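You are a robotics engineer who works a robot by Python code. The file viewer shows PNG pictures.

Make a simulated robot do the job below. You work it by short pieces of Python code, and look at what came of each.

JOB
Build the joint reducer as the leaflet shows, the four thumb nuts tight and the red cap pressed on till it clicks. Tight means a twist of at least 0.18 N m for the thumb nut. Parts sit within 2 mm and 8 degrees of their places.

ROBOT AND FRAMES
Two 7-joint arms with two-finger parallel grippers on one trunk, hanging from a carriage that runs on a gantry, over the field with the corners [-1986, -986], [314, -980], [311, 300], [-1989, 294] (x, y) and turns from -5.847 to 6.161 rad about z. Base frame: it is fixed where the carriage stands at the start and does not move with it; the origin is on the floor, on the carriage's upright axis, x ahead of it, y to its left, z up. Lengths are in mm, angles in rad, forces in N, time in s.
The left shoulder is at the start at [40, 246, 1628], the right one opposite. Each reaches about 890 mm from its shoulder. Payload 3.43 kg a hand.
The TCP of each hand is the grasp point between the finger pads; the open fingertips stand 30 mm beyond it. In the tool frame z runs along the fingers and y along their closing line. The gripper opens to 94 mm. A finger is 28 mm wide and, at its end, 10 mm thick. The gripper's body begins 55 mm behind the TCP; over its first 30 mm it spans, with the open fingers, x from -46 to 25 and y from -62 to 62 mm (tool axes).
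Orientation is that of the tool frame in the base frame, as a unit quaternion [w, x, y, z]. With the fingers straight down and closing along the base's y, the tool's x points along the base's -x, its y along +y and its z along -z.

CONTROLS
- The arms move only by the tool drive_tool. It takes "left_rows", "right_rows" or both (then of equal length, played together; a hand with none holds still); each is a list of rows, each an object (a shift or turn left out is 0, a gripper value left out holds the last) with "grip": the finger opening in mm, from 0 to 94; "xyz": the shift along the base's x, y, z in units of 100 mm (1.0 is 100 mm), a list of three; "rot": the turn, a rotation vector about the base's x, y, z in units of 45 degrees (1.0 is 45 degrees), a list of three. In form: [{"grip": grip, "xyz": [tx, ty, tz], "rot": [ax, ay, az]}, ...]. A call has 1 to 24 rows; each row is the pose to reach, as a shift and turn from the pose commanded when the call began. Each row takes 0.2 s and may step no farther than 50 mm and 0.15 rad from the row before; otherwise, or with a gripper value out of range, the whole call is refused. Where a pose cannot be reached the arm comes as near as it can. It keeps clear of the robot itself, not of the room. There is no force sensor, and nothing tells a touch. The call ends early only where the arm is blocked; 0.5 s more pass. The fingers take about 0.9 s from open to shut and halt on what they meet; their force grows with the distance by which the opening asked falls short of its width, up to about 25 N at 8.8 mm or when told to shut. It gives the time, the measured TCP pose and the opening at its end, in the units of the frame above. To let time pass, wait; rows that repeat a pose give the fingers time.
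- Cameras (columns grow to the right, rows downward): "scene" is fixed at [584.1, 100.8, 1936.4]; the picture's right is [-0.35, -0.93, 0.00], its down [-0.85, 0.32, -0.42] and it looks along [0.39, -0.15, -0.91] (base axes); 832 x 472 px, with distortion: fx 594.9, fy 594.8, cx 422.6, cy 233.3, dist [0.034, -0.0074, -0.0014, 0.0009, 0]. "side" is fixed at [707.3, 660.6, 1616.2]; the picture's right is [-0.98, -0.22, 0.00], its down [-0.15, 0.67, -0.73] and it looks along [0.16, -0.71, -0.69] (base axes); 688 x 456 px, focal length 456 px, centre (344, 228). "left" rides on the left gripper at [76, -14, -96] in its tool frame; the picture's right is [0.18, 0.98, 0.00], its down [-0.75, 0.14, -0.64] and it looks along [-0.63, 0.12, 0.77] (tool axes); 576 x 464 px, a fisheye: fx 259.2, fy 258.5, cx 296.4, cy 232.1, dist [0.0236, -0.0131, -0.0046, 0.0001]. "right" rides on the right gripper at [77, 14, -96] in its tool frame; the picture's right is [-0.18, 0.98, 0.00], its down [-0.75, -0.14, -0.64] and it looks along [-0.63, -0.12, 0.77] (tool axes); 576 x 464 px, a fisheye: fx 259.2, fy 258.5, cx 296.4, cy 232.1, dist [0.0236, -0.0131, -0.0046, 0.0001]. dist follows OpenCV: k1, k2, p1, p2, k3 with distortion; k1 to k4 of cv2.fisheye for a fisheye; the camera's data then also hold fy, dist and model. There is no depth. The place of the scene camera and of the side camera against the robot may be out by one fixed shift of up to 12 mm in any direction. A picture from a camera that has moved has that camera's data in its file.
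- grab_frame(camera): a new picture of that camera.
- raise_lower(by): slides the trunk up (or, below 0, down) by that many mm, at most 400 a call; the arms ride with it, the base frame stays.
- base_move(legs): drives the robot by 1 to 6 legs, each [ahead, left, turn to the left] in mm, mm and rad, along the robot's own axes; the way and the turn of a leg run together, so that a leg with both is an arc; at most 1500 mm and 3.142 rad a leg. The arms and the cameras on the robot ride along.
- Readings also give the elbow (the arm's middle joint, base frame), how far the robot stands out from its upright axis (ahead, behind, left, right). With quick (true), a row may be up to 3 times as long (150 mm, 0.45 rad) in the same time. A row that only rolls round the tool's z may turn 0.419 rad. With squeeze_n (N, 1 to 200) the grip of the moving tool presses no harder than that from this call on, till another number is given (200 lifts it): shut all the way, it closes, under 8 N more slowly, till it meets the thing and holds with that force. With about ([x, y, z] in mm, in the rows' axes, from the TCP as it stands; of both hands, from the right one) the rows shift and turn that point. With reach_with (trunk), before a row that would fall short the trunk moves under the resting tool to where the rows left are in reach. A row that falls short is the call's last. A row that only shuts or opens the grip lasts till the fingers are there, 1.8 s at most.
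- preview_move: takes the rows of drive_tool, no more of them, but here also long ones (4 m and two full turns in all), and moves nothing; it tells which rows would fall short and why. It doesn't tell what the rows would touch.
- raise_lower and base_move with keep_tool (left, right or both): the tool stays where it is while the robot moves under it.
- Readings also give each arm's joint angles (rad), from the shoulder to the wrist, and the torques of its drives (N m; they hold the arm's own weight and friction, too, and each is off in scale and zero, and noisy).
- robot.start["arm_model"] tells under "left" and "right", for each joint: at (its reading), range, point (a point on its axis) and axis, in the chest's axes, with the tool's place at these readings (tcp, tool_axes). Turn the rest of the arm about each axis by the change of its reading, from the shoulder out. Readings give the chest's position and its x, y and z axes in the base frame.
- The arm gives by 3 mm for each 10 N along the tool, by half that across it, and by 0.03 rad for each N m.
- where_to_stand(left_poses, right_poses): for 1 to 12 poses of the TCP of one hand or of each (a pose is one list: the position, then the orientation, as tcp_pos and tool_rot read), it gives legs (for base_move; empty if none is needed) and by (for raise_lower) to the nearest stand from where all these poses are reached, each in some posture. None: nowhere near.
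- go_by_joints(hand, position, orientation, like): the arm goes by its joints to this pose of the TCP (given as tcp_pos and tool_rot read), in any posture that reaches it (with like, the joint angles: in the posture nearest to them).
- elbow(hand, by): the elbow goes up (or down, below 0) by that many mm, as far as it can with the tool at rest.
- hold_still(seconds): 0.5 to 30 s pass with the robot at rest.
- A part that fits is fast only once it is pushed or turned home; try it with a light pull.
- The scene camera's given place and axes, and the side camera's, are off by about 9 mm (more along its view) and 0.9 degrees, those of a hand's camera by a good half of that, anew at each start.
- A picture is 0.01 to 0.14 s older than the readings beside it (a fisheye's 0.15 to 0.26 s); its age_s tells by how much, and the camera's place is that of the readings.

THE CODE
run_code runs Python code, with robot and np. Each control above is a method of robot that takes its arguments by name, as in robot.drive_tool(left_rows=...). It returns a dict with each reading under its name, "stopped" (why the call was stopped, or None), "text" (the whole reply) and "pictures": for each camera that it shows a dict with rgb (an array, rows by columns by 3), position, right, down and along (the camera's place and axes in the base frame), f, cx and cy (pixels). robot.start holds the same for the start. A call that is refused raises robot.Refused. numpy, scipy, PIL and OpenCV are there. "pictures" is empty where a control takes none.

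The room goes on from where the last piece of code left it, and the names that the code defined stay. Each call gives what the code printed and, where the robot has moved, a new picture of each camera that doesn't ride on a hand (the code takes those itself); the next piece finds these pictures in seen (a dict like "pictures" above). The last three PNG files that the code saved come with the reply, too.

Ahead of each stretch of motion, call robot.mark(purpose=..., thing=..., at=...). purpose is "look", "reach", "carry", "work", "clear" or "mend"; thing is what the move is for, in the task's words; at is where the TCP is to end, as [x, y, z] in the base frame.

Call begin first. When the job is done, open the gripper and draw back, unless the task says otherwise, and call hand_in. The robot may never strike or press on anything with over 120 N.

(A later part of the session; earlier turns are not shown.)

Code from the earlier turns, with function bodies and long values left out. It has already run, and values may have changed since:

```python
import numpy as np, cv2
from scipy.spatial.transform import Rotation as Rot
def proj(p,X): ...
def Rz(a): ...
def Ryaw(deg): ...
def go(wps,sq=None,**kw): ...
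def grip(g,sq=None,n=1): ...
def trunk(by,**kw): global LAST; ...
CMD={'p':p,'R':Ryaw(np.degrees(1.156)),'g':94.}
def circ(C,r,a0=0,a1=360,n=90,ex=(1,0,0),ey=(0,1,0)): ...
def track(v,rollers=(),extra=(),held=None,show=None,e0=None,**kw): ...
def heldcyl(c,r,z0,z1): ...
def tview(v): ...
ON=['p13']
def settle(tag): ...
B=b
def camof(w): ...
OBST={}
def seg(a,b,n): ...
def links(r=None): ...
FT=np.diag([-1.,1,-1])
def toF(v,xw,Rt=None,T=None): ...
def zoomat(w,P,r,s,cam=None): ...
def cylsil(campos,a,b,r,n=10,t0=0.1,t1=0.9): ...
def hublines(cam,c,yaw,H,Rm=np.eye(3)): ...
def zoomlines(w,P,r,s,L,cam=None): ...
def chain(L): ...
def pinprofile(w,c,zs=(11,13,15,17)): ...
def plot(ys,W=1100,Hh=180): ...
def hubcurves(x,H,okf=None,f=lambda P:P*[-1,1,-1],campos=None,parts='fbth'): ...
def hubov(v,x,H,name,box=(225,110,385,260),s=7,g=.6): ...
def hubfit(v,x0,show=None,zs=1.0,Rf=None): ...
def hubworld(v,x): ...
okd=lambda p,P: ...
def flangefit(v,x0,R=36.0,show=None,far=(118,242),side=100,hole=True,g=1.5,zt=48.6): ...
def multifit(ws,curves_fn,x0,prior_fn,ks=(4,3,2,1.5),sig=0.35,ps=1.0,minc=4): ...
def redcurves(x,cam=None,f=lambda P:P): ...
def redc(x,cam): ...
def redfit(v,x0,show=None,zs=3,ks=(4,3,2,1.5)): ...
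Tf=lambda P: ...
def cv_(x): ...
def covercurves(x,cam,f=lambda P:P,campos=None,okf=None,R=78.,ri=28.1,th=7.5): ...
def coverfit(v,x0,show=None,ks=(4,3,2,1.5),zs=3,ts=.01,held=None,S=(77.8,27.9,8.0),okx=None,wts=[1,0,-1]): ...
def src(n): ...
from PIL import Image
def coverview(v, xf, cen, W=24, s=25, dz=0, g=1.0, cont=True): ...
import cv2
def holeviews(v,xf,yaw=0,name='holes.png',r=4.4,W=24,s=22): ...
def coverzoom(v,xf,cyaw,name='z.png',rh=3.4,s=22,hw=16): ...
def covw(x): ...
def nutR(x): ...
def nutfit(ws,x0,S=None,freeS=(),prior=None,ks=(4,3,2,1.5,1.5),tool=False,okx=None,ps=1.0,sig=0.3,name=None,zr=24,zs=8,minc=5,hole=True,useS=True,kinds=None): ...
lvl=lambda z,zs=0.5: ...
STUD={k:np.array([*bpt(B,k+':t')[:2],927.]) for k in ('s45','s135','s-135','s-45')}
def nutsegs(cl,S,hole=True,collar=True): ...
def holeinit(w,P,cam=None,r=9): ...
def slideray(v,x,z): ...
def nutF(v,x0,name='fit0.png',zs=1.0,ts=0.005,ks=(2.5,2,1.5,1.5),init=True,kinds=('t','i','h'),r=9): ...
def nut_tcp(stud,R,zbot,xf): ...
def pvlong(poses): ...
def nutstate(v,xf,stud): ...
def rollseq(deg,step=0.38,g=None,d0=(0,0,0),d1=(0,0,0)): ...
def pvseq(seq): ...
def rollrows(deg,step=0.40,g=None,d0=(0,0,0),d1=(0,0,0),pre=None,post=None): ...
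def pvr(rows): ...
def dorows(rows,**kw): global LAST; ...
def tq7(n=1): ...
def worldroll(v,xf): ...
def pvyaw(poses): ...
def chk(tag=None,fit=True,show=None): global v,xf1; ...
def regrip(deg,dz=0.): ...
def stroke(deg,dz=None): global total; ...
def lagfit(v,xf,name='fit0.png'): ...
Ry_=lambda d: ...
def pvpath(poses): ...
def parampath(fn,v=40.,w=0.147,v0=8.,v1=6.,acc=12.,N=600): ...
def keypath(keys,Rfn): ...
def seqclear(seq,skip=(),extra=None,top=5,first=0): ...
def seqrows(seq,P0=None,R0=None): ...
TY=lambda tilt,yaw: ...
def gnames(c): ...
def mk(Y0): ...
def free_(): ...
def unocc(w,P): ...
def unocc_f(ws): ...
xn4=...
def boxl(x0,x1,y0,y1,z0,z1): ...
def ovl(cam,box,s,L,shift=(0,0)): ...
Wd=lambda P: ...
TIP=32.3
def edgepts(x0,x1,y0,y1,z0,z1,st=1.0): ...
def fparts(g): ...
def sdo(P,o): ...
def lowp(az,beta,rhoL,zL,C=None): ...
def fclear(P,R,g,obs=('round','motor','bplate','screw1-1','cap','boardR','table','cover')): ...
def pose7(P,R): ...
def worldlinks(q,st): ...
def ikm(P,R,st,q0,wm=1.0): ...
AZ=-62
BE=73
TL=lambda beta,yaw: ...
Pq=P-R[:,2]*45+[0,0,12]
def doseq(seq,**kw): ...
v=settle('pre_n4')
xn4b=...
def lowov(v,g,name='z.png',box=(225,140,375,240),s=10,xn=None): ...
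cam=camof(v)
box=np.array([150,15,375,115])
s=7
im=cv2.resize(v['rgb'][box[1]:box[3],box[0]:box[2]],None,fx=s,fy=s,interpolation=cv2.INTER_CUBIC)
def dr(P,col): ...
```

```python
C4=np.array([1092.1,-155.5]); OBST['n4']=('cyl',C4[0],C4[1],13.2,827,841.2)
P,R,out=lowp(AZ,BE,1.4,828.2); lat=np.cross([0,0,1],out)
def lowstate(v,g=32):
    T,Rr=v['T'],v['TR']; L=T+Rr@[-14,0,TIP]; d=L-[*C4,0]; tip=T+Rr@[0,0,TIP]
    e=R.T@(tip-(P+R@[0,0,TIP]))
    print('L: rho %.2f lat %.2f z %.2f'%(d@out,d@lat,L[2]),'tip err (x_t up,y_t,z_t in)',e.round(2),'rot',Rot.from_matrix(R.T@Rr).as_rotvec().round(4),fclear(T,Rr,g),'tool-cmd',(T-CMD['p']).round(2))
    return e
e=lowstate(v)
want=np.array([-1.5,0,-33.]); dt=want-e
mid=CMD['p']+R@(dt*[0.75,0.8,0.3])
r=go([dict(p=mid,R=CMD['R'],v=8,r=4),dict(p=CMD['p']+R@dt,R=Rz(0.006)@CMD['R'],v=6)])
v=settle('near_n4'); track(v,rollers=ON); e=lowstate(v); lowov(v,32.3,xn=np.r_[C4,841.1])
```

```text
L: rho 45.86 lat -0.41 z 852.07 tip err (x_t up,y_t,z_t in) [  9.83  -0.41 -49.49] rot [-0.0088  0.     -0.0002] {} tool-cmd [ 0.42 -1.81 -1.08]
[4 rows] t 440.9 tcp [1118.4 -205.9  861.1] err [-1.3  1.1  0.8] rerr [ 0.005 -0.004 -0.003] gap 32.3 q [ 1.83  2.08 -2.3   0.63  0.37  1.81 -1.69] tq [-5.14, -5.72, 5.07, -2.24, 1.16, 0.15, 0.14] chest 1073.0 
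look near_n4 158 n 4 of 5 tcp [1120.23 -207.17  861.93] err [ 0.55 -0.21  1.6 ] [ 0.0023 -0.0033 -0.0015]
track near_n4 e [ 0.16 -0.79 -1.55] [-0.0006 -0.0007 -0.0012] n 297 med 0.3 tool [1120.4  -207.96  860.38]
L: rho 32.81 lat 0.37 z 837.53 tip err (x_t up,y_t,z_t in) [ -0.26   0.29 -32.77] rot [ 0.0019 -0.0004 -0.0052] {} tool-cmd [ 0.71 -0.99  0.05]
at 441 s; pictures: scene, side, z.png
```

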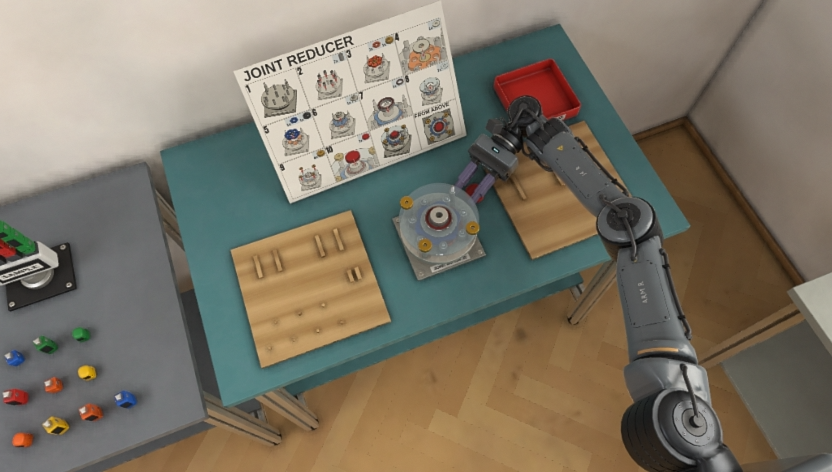

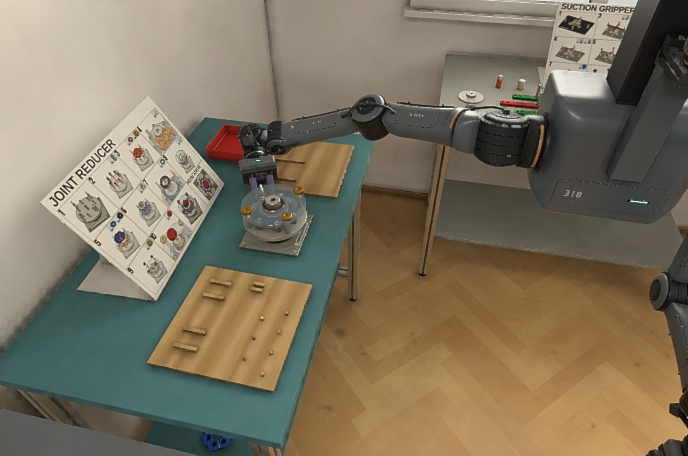

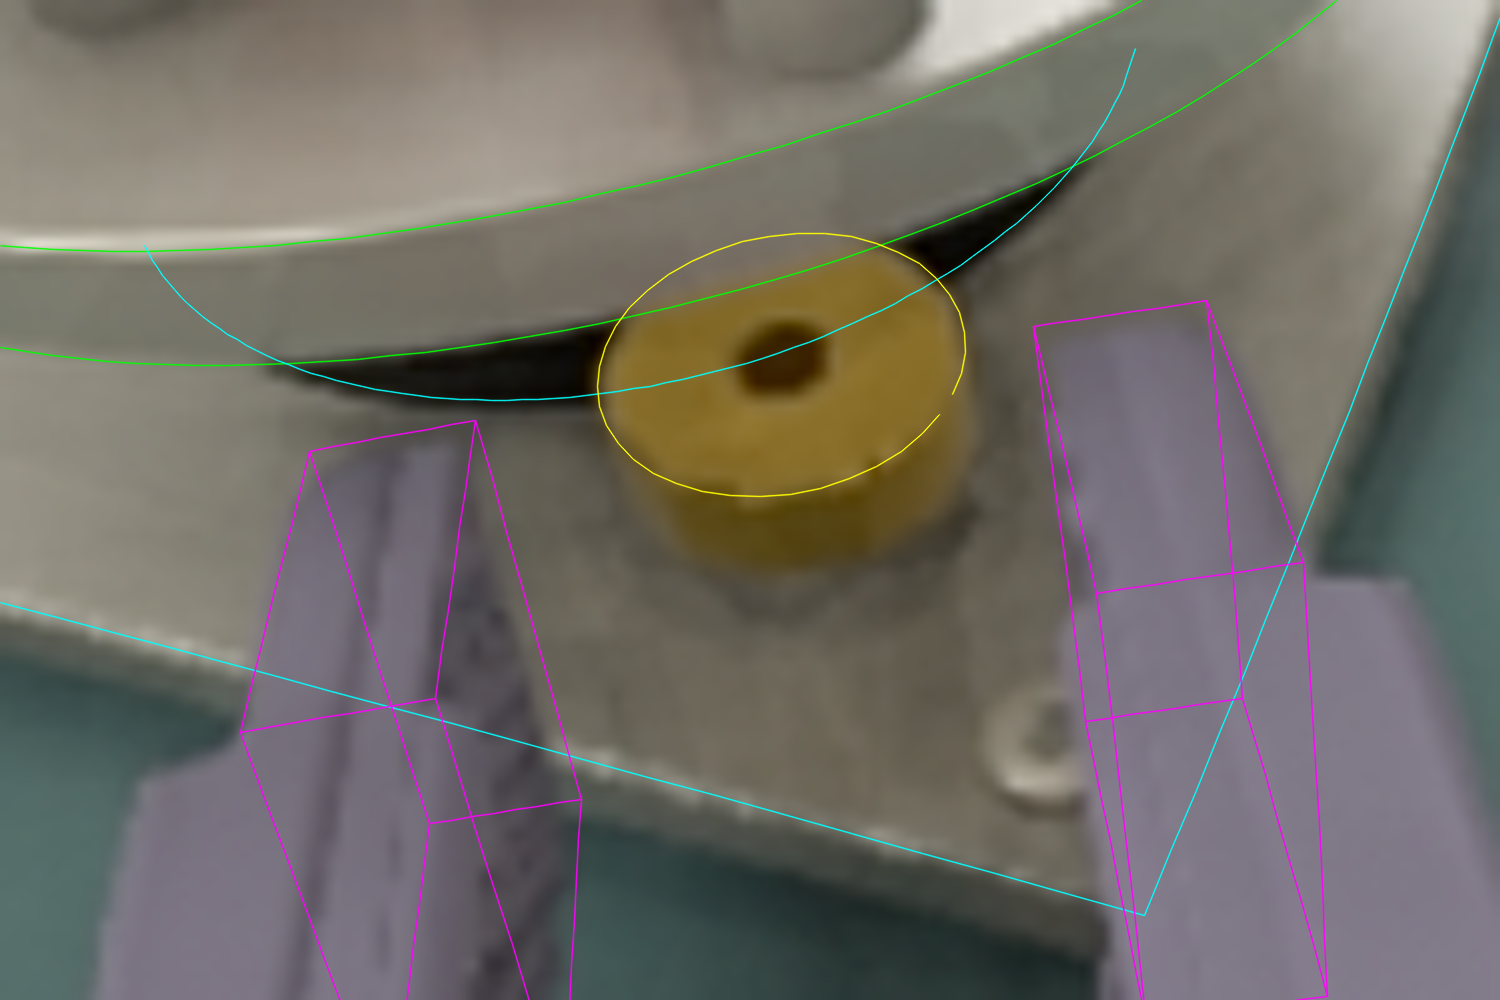

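```python
c0=CMD['p'].copy()
r=go([dict(p=c0+R@(np.array([-1.7,0,-29.5])-e),R=CMD['R'],v=3,r=1.5),dict(p=c0+R@(np.array([-1.2,0,-15.])-e),R=CMD['R'],v=5)])
v=settle('half_n4'); track(v,rollers=ON); e=lowstate(v); lowov(v,32.3,xn=np.r_[C4,841.1])
```

```text
[5 rows] t 442.7 tcp [1109.7 -192.1  855.3] err [-1.9  0.2  1.1] rerr [ 0.007 -0.    -0.002] gap 32.3 q [ 1.79  2.1  -2.29  0.72  0.41  1.74 -1.67] tq [-5.8, -4.69, 6.27, -2.52, 1.19, 0.12, 0.13] chest 1073.1 
look half_n4 159 n 4 of 5 tcp [1111.01 -192.16  855.28] err [-0.57  0.19  1.05] [ 0.0013 -0.0009 -0.0018]
track half_n4 e [ 1.08 -1.43 -0.78] [ 0.0017 -0.0031 -0.0015] n 269 med 0.28 tool [1112.08 -193.58  854.51]
L: rho 16.20 lat -0.19 z 831.70 tip err (x_t up,y_t,z_t in) [ -0.98  -0.27 -15.18] rot [ 0.0011  0.0008 -0.0055] {'fin/round': 2.0, 'fin/bplate': 4.6, 'fin/screw1-1': 3.6, 'box/boardR': 0.4} tool-cmd [ 0.51 -1.24  0.27]
at 443 s; pictures: scene, side, z.png
```

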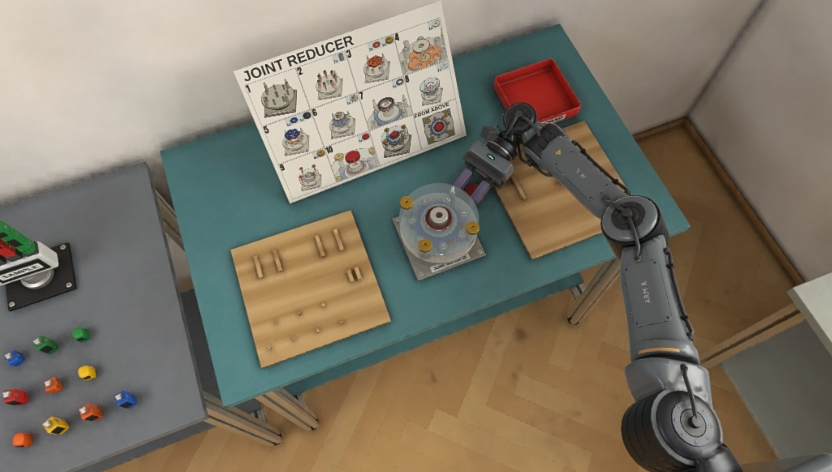

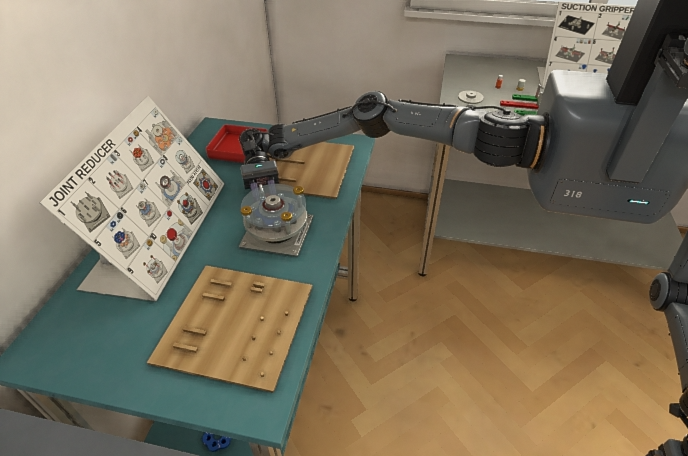

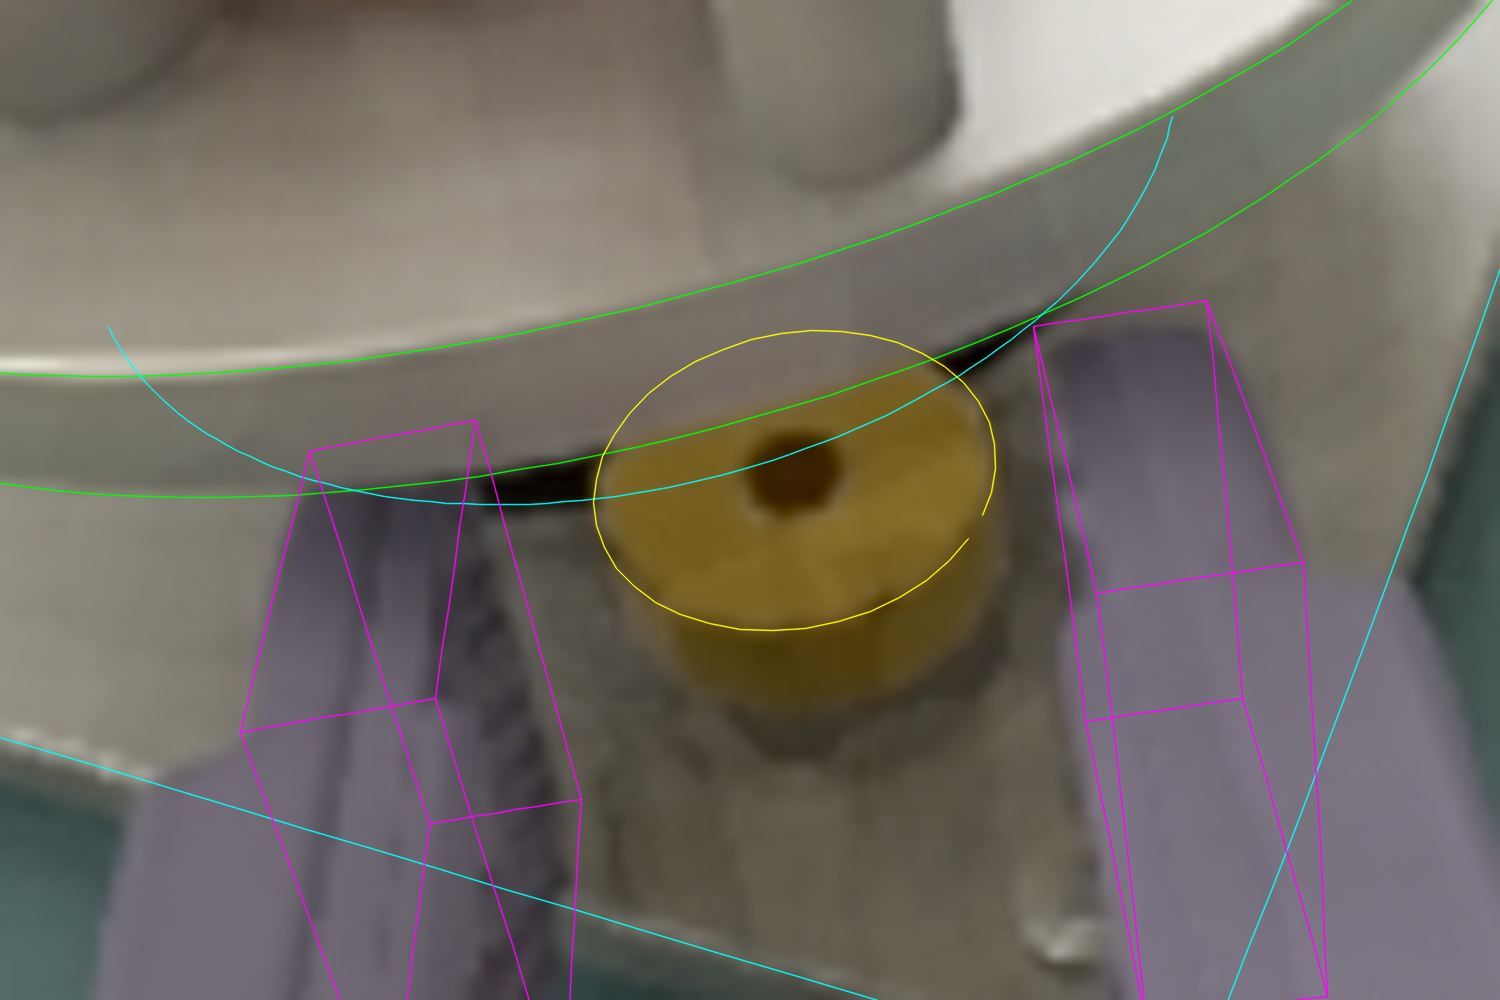

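```python
c0=CMD['p'].copy()
r=go([dict(p=c0+R@(np.array([0.15,0,0.8])-e),R=CMD['R'],v=5)])
v=settle('at_n4'); track(v,rollers=ON); e=lowstate(v); lowov(v,32.3,xn=np.r_[C4,841.1],box=(225,150,375,250))
```

```text
[4 rows] t 444.3 tcp [1103.7 -177.5  849.6] err [-0.8  0.9 -1. ] rerr [ 0.006 -0.002 -0.003] gap 32.3 q [ 1.77  2.1  -2.29  0.79  0.43  1.68 -1.66] tq [-5.69, -3.91, 6.31, -2.41, 1.27, 0.07, 0.09] chest 1073.1 
look at_n4 160 n 4 of 5 tcp [1103.49 -177.2   850.69] err [-1.    1.23  0.05] [ 0.0043 -0.0022 -0.0009]
track at_n4 e [ 1.77 -1.92 -0.43] [ 0.0015 -0.0009 -0.0018] n 265 med 0.25 tool [1105.26 -179.12  850.25]
L: rho 0.15 lat 0.56 z 827.52 tip err (x_t up,y_t,z_t in) [-0.28  0.47  1.34] rot [ 0.0016  0.0036 -0.0062] {'fin/round': 1.4, 'fin/motor': 4.8, 'fin/bplate': 0.4, 'fin/screw1-1': 4.3, 'box/boardR': 0.8, 'box/table': 3.9} tool-cmd [ 0.77 -0.69 -0.39]
at 445 s; pictures: scene, side, z.png
```

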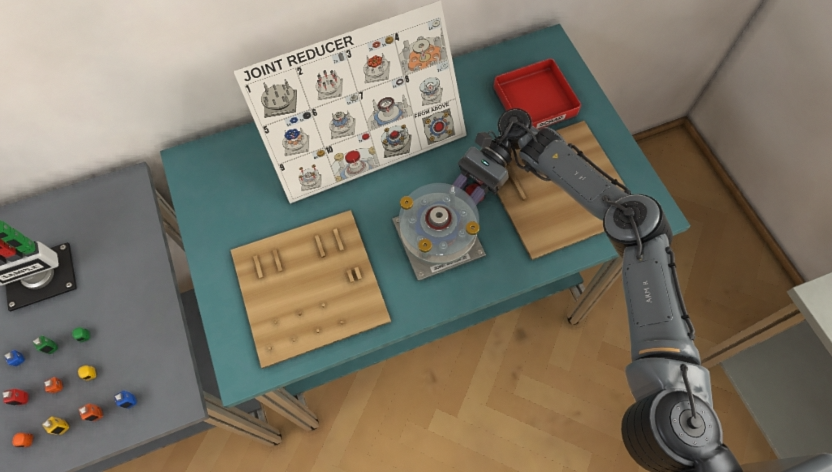

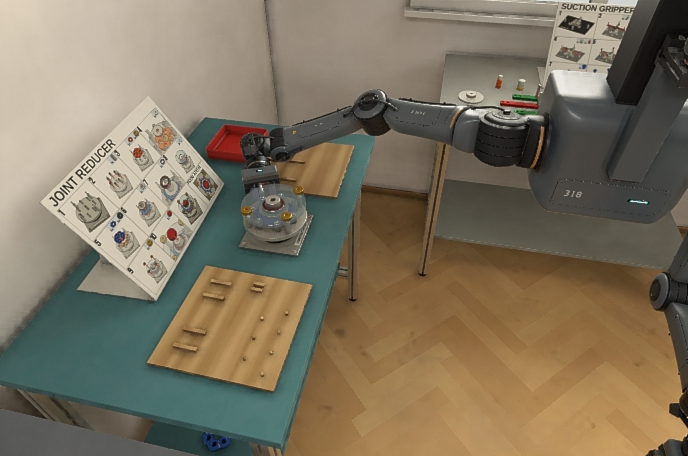

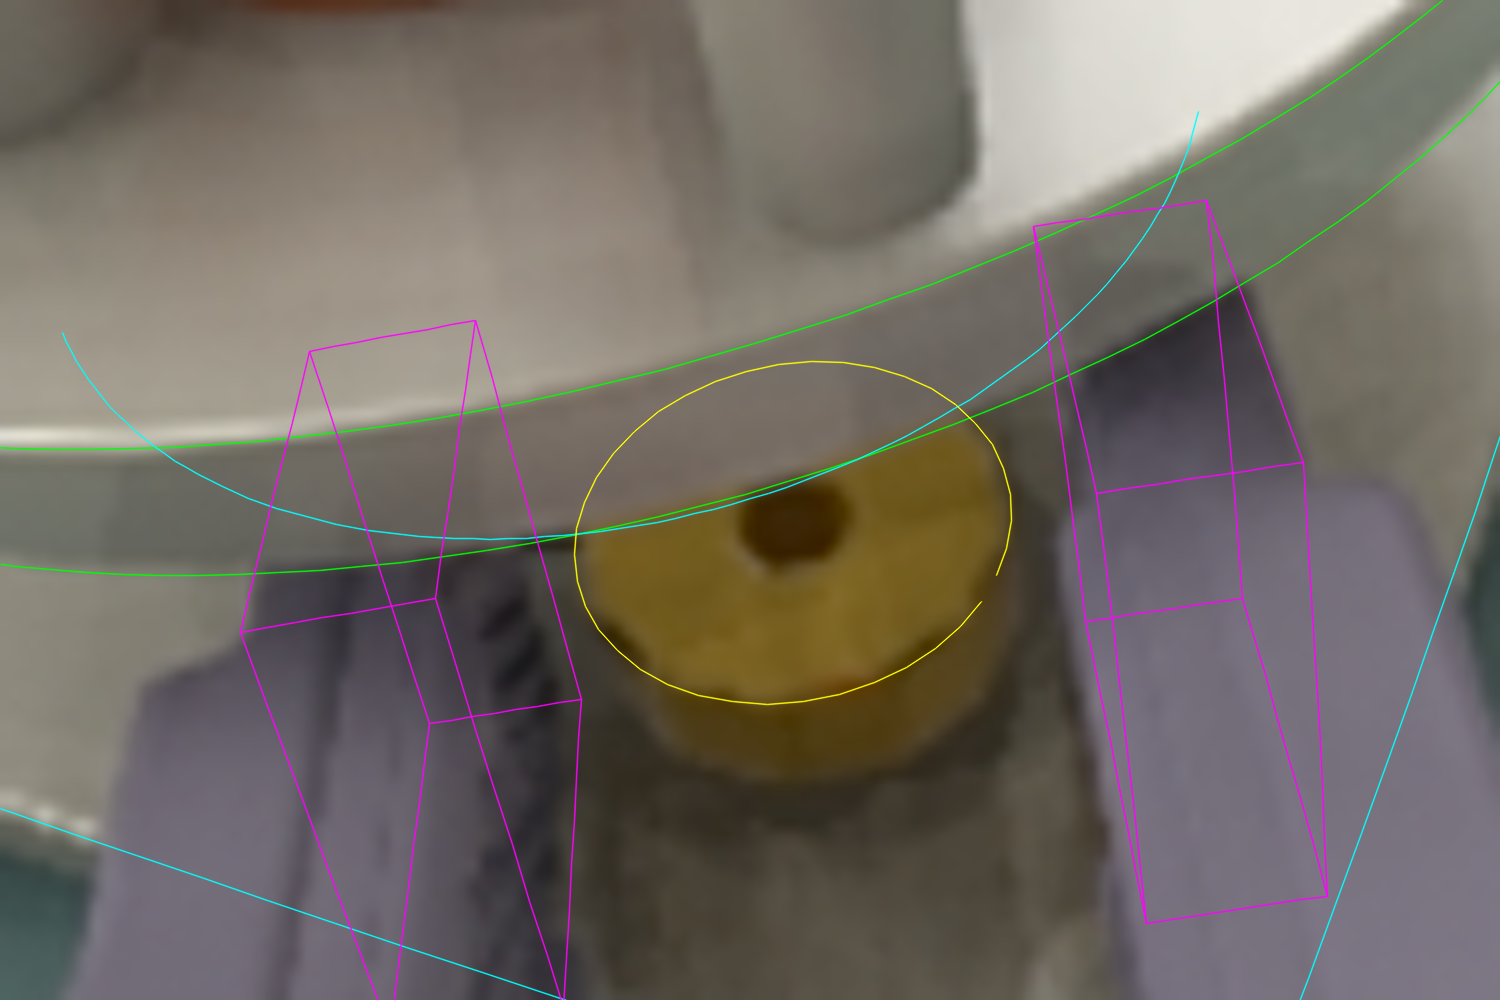

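```python
r=grip(0,200)
v=settle('held_n4'); track(v,rollers=ON); e=lowstate(v,24.5); lowov(v,25,xn=np.r_[C4,841.1],box=(225,150,375,250))
x4,_=nutfit([v],np.r_[C4,841.1,0,0,0],prior=lambda x:np.r_[(x[2]-841.1)/0.3,x[3:5]/0.02],name='fit0.png',ks=(3,2,1.5,1.5),okx=dict(f=unocc_f([v])),kinds=('t','b','v','h'),zr=30,zs=12,minc=3)
```

```text
[1 rows] t 445.6 tcp [1103.8 -177.8  849.6] err [-0.7  0.6 -1. ] rerr [ 0.006 -0.002 -0.003] gap 24.4 q [ 1.77  2.1  -2.29  0.79  0.43  1.68 -1.66] tq [-5.49, -4.09, 6.23, -2.44, 1.2, 0.08, 0.11] chest 1073.1 
look held_n4 161 n 4 of 5 tcp [1103.5  -177.2   850.68] err [-0.99  1.23  0.04] [ 0.0042 -0.0023 -0.001 ]
track held_n4 e [ 1.72 -1.89 -0.52] [ 0.0017 -0.0008 -0.002 ] n 270 med 0.26 tool [1105.22 -179.09  850.16]
L: rho 0.11 lat 0.55 z 827.43 tip err (x_t up,y_t,z_t in) [-0.36  0.47  1.41] rot [ 0.0013  0.0037 -0.0061] {'fin/round': 1.4, 'fin/motor': 4.6, 'fin/bplate': 0.3, 'fin/screw1-1': 4.1, 'box/boardR': 0.8, 'box/table': 3.8} tool-cmd [ 0.74 -0.66 -0.48]
nutfit n 23 rms 0.5 c [1092.37 -155.26  841.15] tilt [-0.25 -0.08] roll -1.2 sg [0.15 0.19 0.29] [1.06 1.11 2.66] {}
at 446 s; pictures: scene, side, z.png, fit0.png
```

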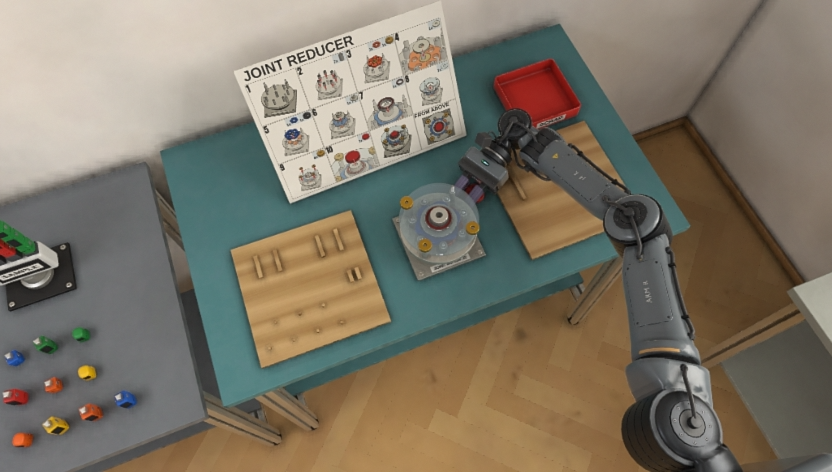

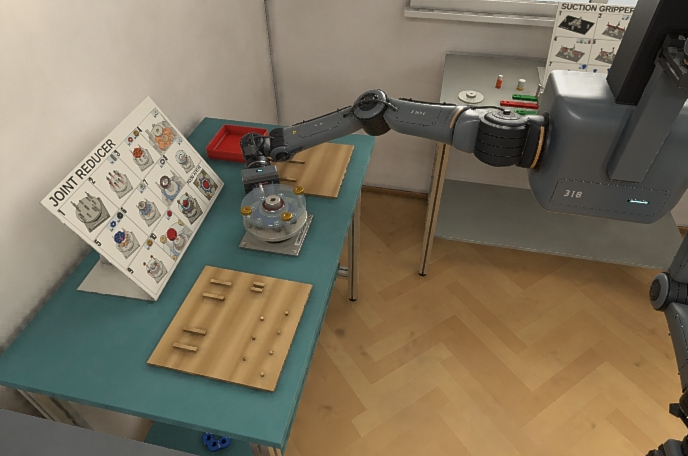

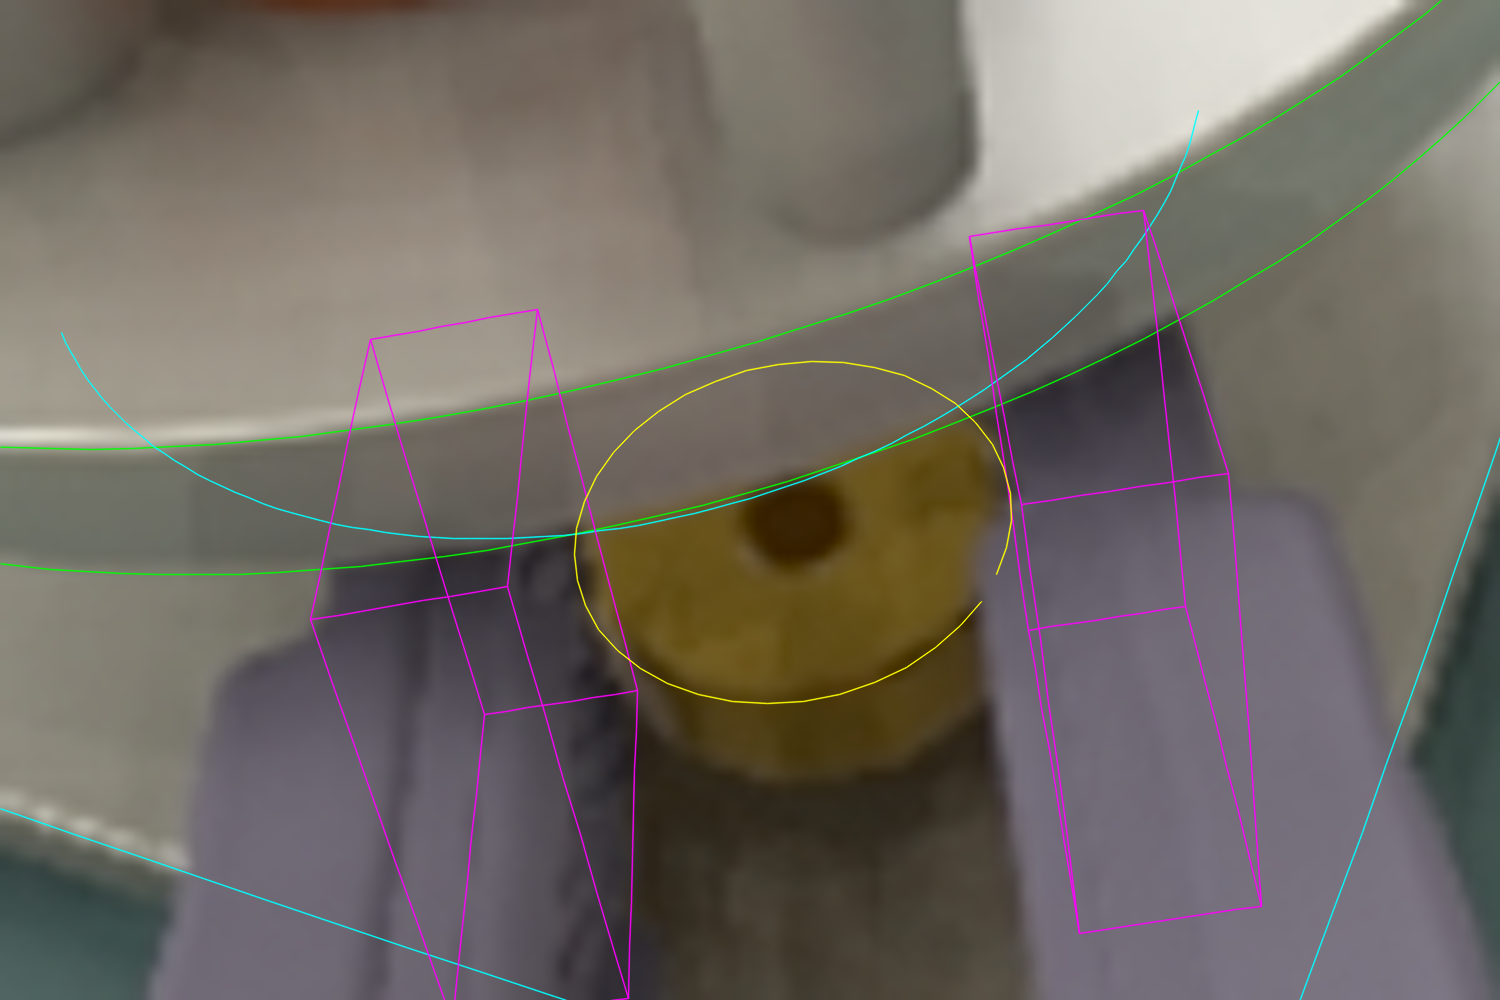

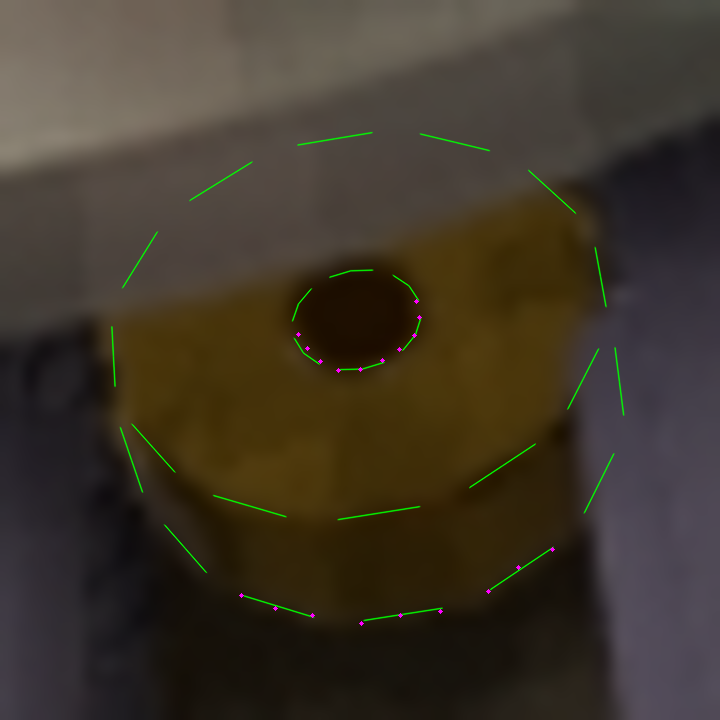

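```python
x4F=toF(v,np.r_[x4[:3],0,0,0],Rt=v['TR'],T=v['T'])
# nut frame in F
Rn4F=(v['TR']@FT).T@Rz(x4[5]); c4F=(v['TR']@FT).T@(x4[:3]-v['T']); print(c4F)
tg4=np.array([*STUD['s-45'][:2],932+14])-R@FT@c4F-[0.7,-0.9,-0.1]; print(tg4)
robot.mark(purpose='carry',thing='thumb nut',at=[float(a) for a in tg4])
c0=CMD['p'].copy()
r=go([dict(p=c0+R@np.array([-0.2,0,-12]),R=CMD['R'],v=5,r=3),dict(p=c0+R@np.array([-0.8,0,-30]),R=CMD['R'],v=8,r=3),dict(p=c0+R@np.array([0,0,-44]),R=CMD['R'],v=9)])
v=settle('out_n4'); track(v,rollers=ON); e=lowstate(v,24.5)
def n4world(v):
    RFw=v['TR']@FT; c=v['T']+RFw@c4F; Rn=RFw@Rn4F; nz=Rn[:,2]; rv_=np.cross([0,0,1],nz); yaw=Rot.from_matrix(Rot.from_rotvec(rv_).as_matrix().T@Rn).as_rotvec()[2]
    return np.r_[c,rv_[:2],yaw]
xp=n4world(v); print('pred',xp[:3].round(2),np.degrees(xp[3:]).round(2))
xq,_=nutfit([v],xp,prior=lambda x:np.r_[(x[2]-xp[2])/0.5,(x[3:5]-xp[3:5])/0.05],name='fit0.png',ks=(3,2,1.5,1.5),okx=dict(f=unocc_f([v])),kinds=('t','b','v','h'),zr=30,zs=12,minc=3)
```

```text
[  0.81351582  -0.12397386 -28.52151986]
[1113.66373753 -179.51278733  955.21685444]
[7 rows] t 448.0 tcp [1122.9 -214.6  862.3] err [-1.3  1.  -1.2] rerr [ 0.005 -0.002  0.   ] gap 24.4 q [ 1.86  2.06 -2.31  0.57  0.34  1.85 -1.71] tq [-6.15, -6.86, 5.55, -2.59, 1.01, 0.22, 0.11] chest 1073.1 
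look out_n4 162 n 4 of 5 tcp [1122.8  -213.39  862.68] err [-1.44  2.19 -0.83] [ 0.0028 -0.0007 -0.002 ]
track out_n4 e [ 2.11 -2.46 -0.04] [-0.0006 -0.0024 -0.001 ] n 284 med 0.31 tool [1124.91 -215.85  862.64]
L: rho 41.89 lat 0.64 z 839.82 tip err (x_t up,y_t,z_t in) [ -0.72   0.58 -42.12] rot [ 0.0018  0.0005 -0.0045] {} tool-cmd [ 0.67 -0.27 -0.87]
pred [1112.06 -192.06  853.54] [-0.2   0.   -1.23]
nutfit n 41 rms 0.56 c [1112.21 -192.32  853.84] tilt [ 0.28 -0.1 ] roll 1.1 sg [0.18 0.25 0.39] [0.84 1.   1.96] {}
at 448 s; pictures: scene, side, fit0.png
```

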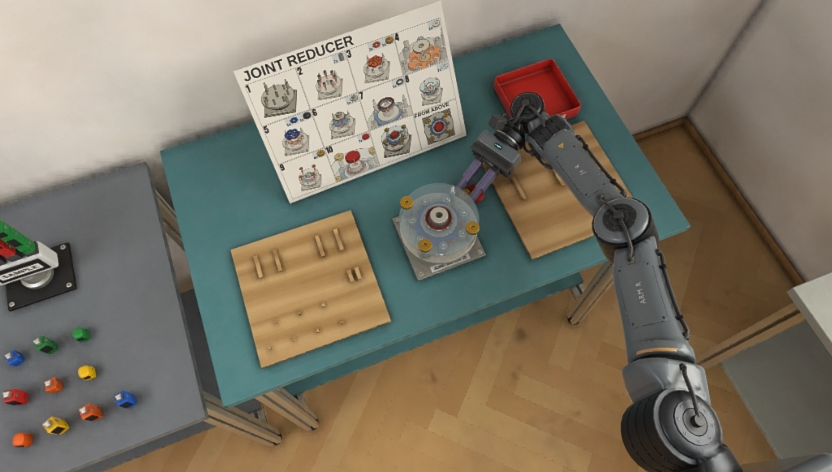

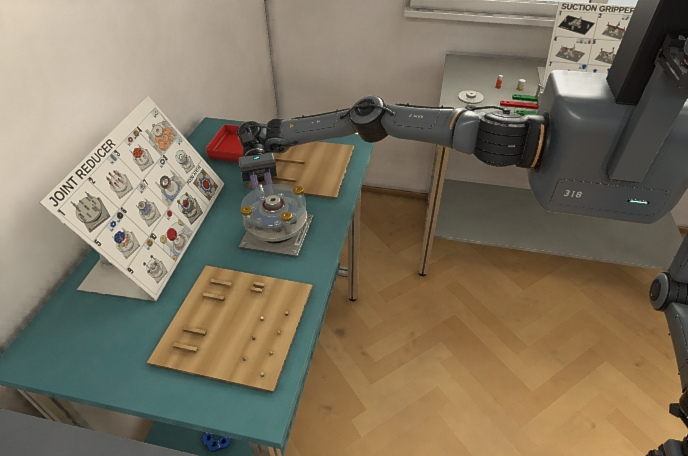

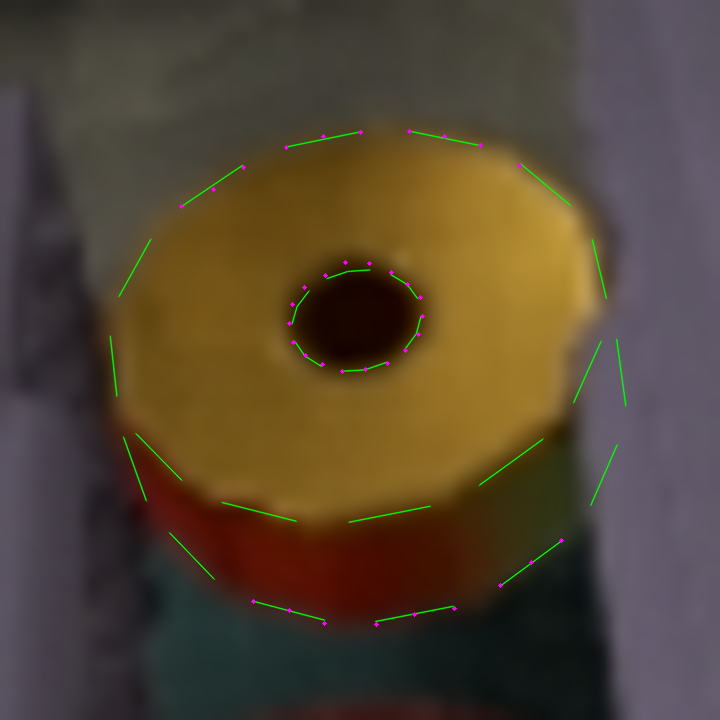

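```python
c0=CMD['p'].copy()
tg4=np.array([*STUD['s-45'][:2],932+14])-R@FT@c4F-[0.7,-0.5,-0.5]
keys=[[0,*c0,0],[3,*(c0+[0.5,-1,55]),0],[5,*(c0+[-1,4,95]),0],[6.6,*(tg4+[2,-8,9]),0],[8,*tg4,0]]
Rcur=CMD['R'].copy()
seq=parampath(keypath(keys,lambda:Rcur),v=26,v1=5)
nutpts=((heldcyl(np.array([0.,0.]),13,-14,0)@Rn4F.T+c4F)*[-1,1,-1])
print(len(seq),seqclear(seq,skip=('n4',),extra=nutpts,top=6))
if pvr(seqrows(seq+[(tg4-[0,0,14],Rcur,0)])):
    r=doseq(seq)
    v=settle('hov_s-45'); track(v,rollers=ON,held=nutpts,show='trk.png')
    xp=n4world(v); print('pred bottom-stud',(xp[:3]-[*STUD['s-45'][:2],14]).round(2),np.degrees(xp[3:]).round(2),(v['T']-CMD['p']).round(2))
    xq,_=nutfit([v],xp,prior=lambda x:np.r_[(x[2]-xp[2])/0.5,(x[3:5]-xp[3:5])/0.02],name='fit0.png',ks=(3,2,1.5,1.5),kinds=('t','b','v','h'),zr=36,zs=11,minc=3)
```

```text
7 [(10.6, 6, 'held', 's-45stud'), (11.2, 6, 'finger', 's-45stud'), (12.2, 0, 'held', 'round'), (12.7, 2, 'held', 'cover'), (15.2, 0, 'wrist', 'scrap'), (18.6, 2, 'held', 's-45')]
8 every row is in reach
[7 rows] t 450.2 tcp [1113.  -178.4  954.3] err [-0.7  1.5 -1.3] rerr [ 0.006 -0.002 -0.003] gap 24.4 q [ 1.52  2.14 -1.93  0.87  0.45  1.72 -1.46] tq [-6.29, 2.12, 7.4, -1.79, 1.26, -0.16, 0.04] chest 1073.1 
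look hov_s-45 163 n 4 of 5 tcp [1112.87 -180.03  955.12] err [-0.79 -0.12 -0.49] [ 0.0023 -0.0013 -0.0023]
track hov_s-45 e [ 1.65 -1.2  -0.65] [-0.001  -0.0011  0.001 ] n 138 med 0.28 tool [1114.52 -181.23  954.48]
pred bottom-stud [  0.07  -0.87 931.36] [-0.26  0.04 -1.13] [ 0.86 -1.32 -1.14]
nutfit n 41 rms 0.82 c [1101.54 -157.27  945.22] tilt [0.11 0.23] roll 1.2 sg [0.19 0.26 0.4 ] [0.71 0.79 2.  ] {}
at 451 s; pictures: scene, side, trk.png, fit0.png
```

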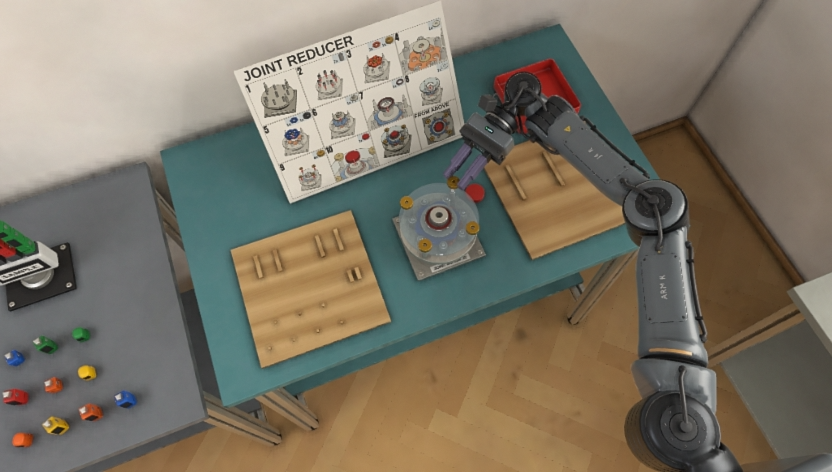

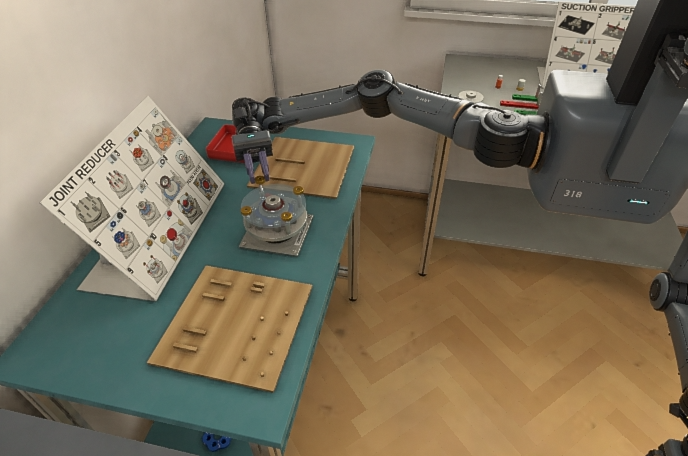

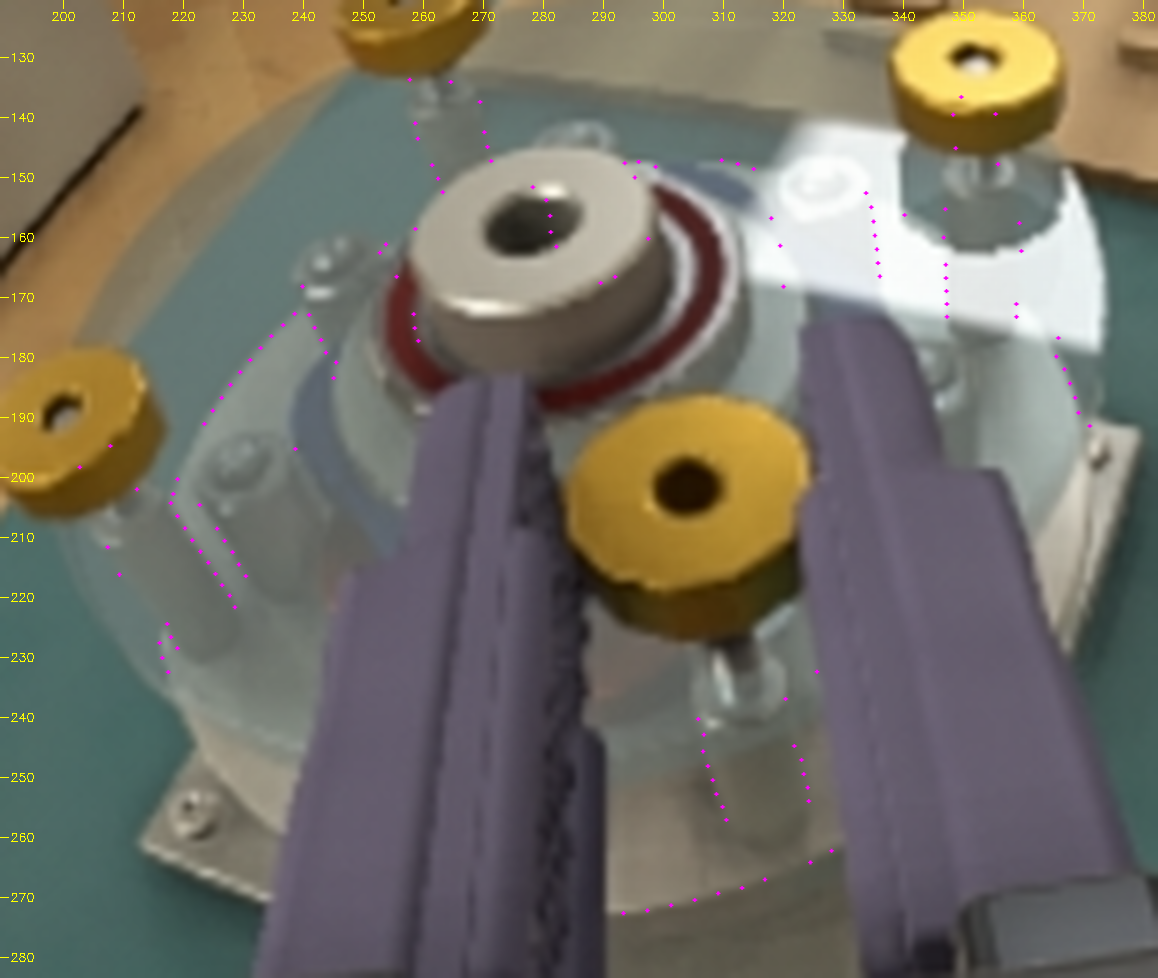

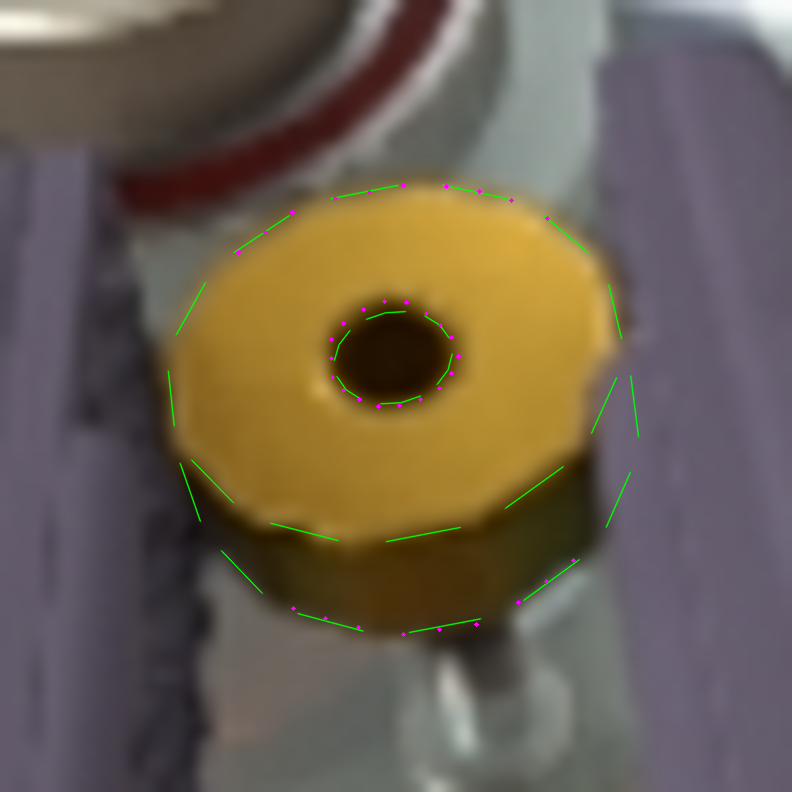

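```python
c0=CMD['p'].copy()
r=go([dict(p=c0+[-0.05,0.7,-2.2],R=CMD['R'],v=2.5,r=1),dict(p=c0+[-0.05,0.7,-12.2],R=CMD['R'],v=3.5)])
v=settle('in_s-45'); track(v,rollers=ON,held=nutpts)
xp=n4world(v); print('pred bottom-stud',(xp[:3]-[*STUD['s-45'][:2],14]).round(2),np.degrees(xp[3:]).round(2),(v['T']-CMD['p']).round(2))
xq,_=nutfit([v],xp,prior=lambda x:np.r_[(x[2]-xp[2])/0.5,(x[3:5]-xp[3:5])/0.02],name='fit0.png',ks=(3,2,1.5,1.5),kinds=('t','b','v','h'),zr=36,zs=11,minc=3)
```

```text
[4 rows] t 451.8 tcp [1112.9 -179.2  942.7] err [-0.7  0.  -0.7] rerr [ 0.004 -0.002 -0.001] gap 24.4 q [ 1.55  2.14 -1.97  0.86  0.45  1.71 -1.48] tq [-5.94, 1.12, 7.61, -1.3, 1.3, -0.08, 0.09] chest 1073.1 
look in_s-45 164 n 4 of 5 tcp [1112.92 -178.25  942.53] err [-0.69  0.96 -0.88] [ 0.003   0.0003 -0.0024]
track in_s-45 e [ 1.97 -2.4  -0.47] [-0.0001 -0.0017 -0.0005] n 134 med 0.29 tool [1114.89 -180.65  942.06]
pred bottom-stud [  0.47  -0.25 919.  ] [-0.17  0.1  -1.23] [ 1.28 -1.44 -1.35]
nutfit n 42 rms 0.84 c [1101.93 -156.73  932.76] tilt [-0.14 -0.21] roll -0.3 sg [0.19 0.25 0.39] [0.71 0.77 1.96] {}
at 452 s; pictures: scene, side, fit0.png
```

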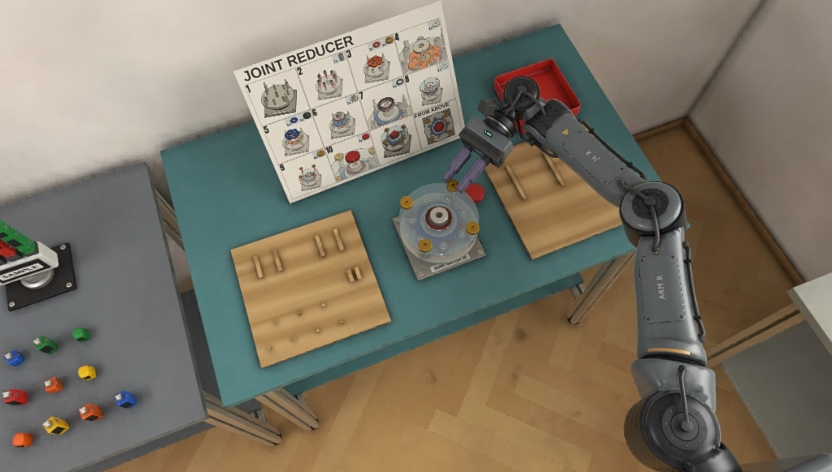

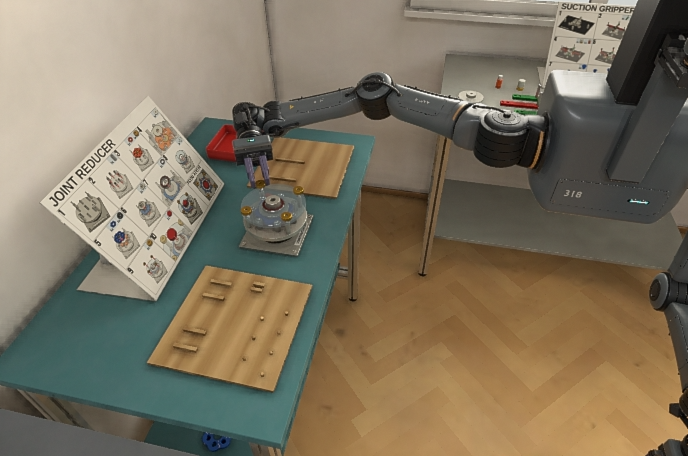

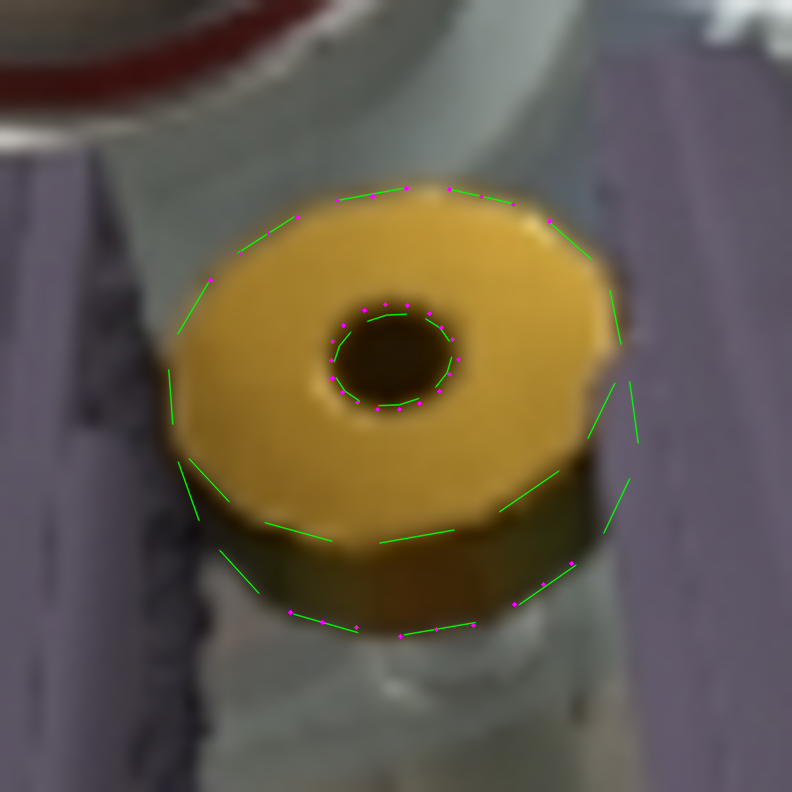

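```python
ST='s-45'; c0=CMD['p'].copy(); top=np.array([*STUD[ST][:2],933+22.8])+[0.,0.,0]
def uppath(Y0,dz=0):
    keys=[[0,*c0,40,BE,298],[1.5,*(c0+[1,-2,20]),40,BE-6,300],[7,top[0]+4,top[1]-8,top[2]+32,40,20,298+(Y0-298)*0.7],[9.5,top[0],top[1],top[2]+22,38,0,Y0]]
    return parampath(keypath(keys,TL),w=0.149)
for dz in (0,100,200):
    for Y0 in (350,365,378):
        seq=uppath(Y0); dn=np.array([0,0,-dz])
        s2=seq[1::2]+[seq[-1],(top+dn,Ryaw(Y0),38)]
        print(dz,Y0,len(seq),end=' '); pvr(seqrows(s2))
    for end in (0,-12,-24):
        print(dz,'end',end,end=' '); 
        rows=seqrows(seq[1::3]+[(top+dn,Ryaw(340),38)]+[(top+dn,Ryaw(a),38) for a in (300,260,220,180,140,100,60,30,end)]); pvr(rows)
```

```text
0 350 12 8 every row is in reach
0 365 13 8 every row is in reach
0 378 14 9 every row is in reach
0 end 0 15 every row is in reach
0 end -12 15 every row is in reach
0 end -24 15 every row is in reach
100 350 12 8 every row is in reach
100 365 13 8 every row is in reach
100 378 14 9 every row is in reach
100 end 0 15 every row is in reach
100 end -12 15 every row is in reach
100 end -24 15 every row is in reach
200 350 12 8 every row is in reach
200 365 13 8 every row is in reach
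200 378 14 9 every row is in reach
200 end 0 15 every row is in reach
200 end -12 15 every row is in reach
200 end -24 15 every row is in reach
at 452 s; pictures: scene, side
```

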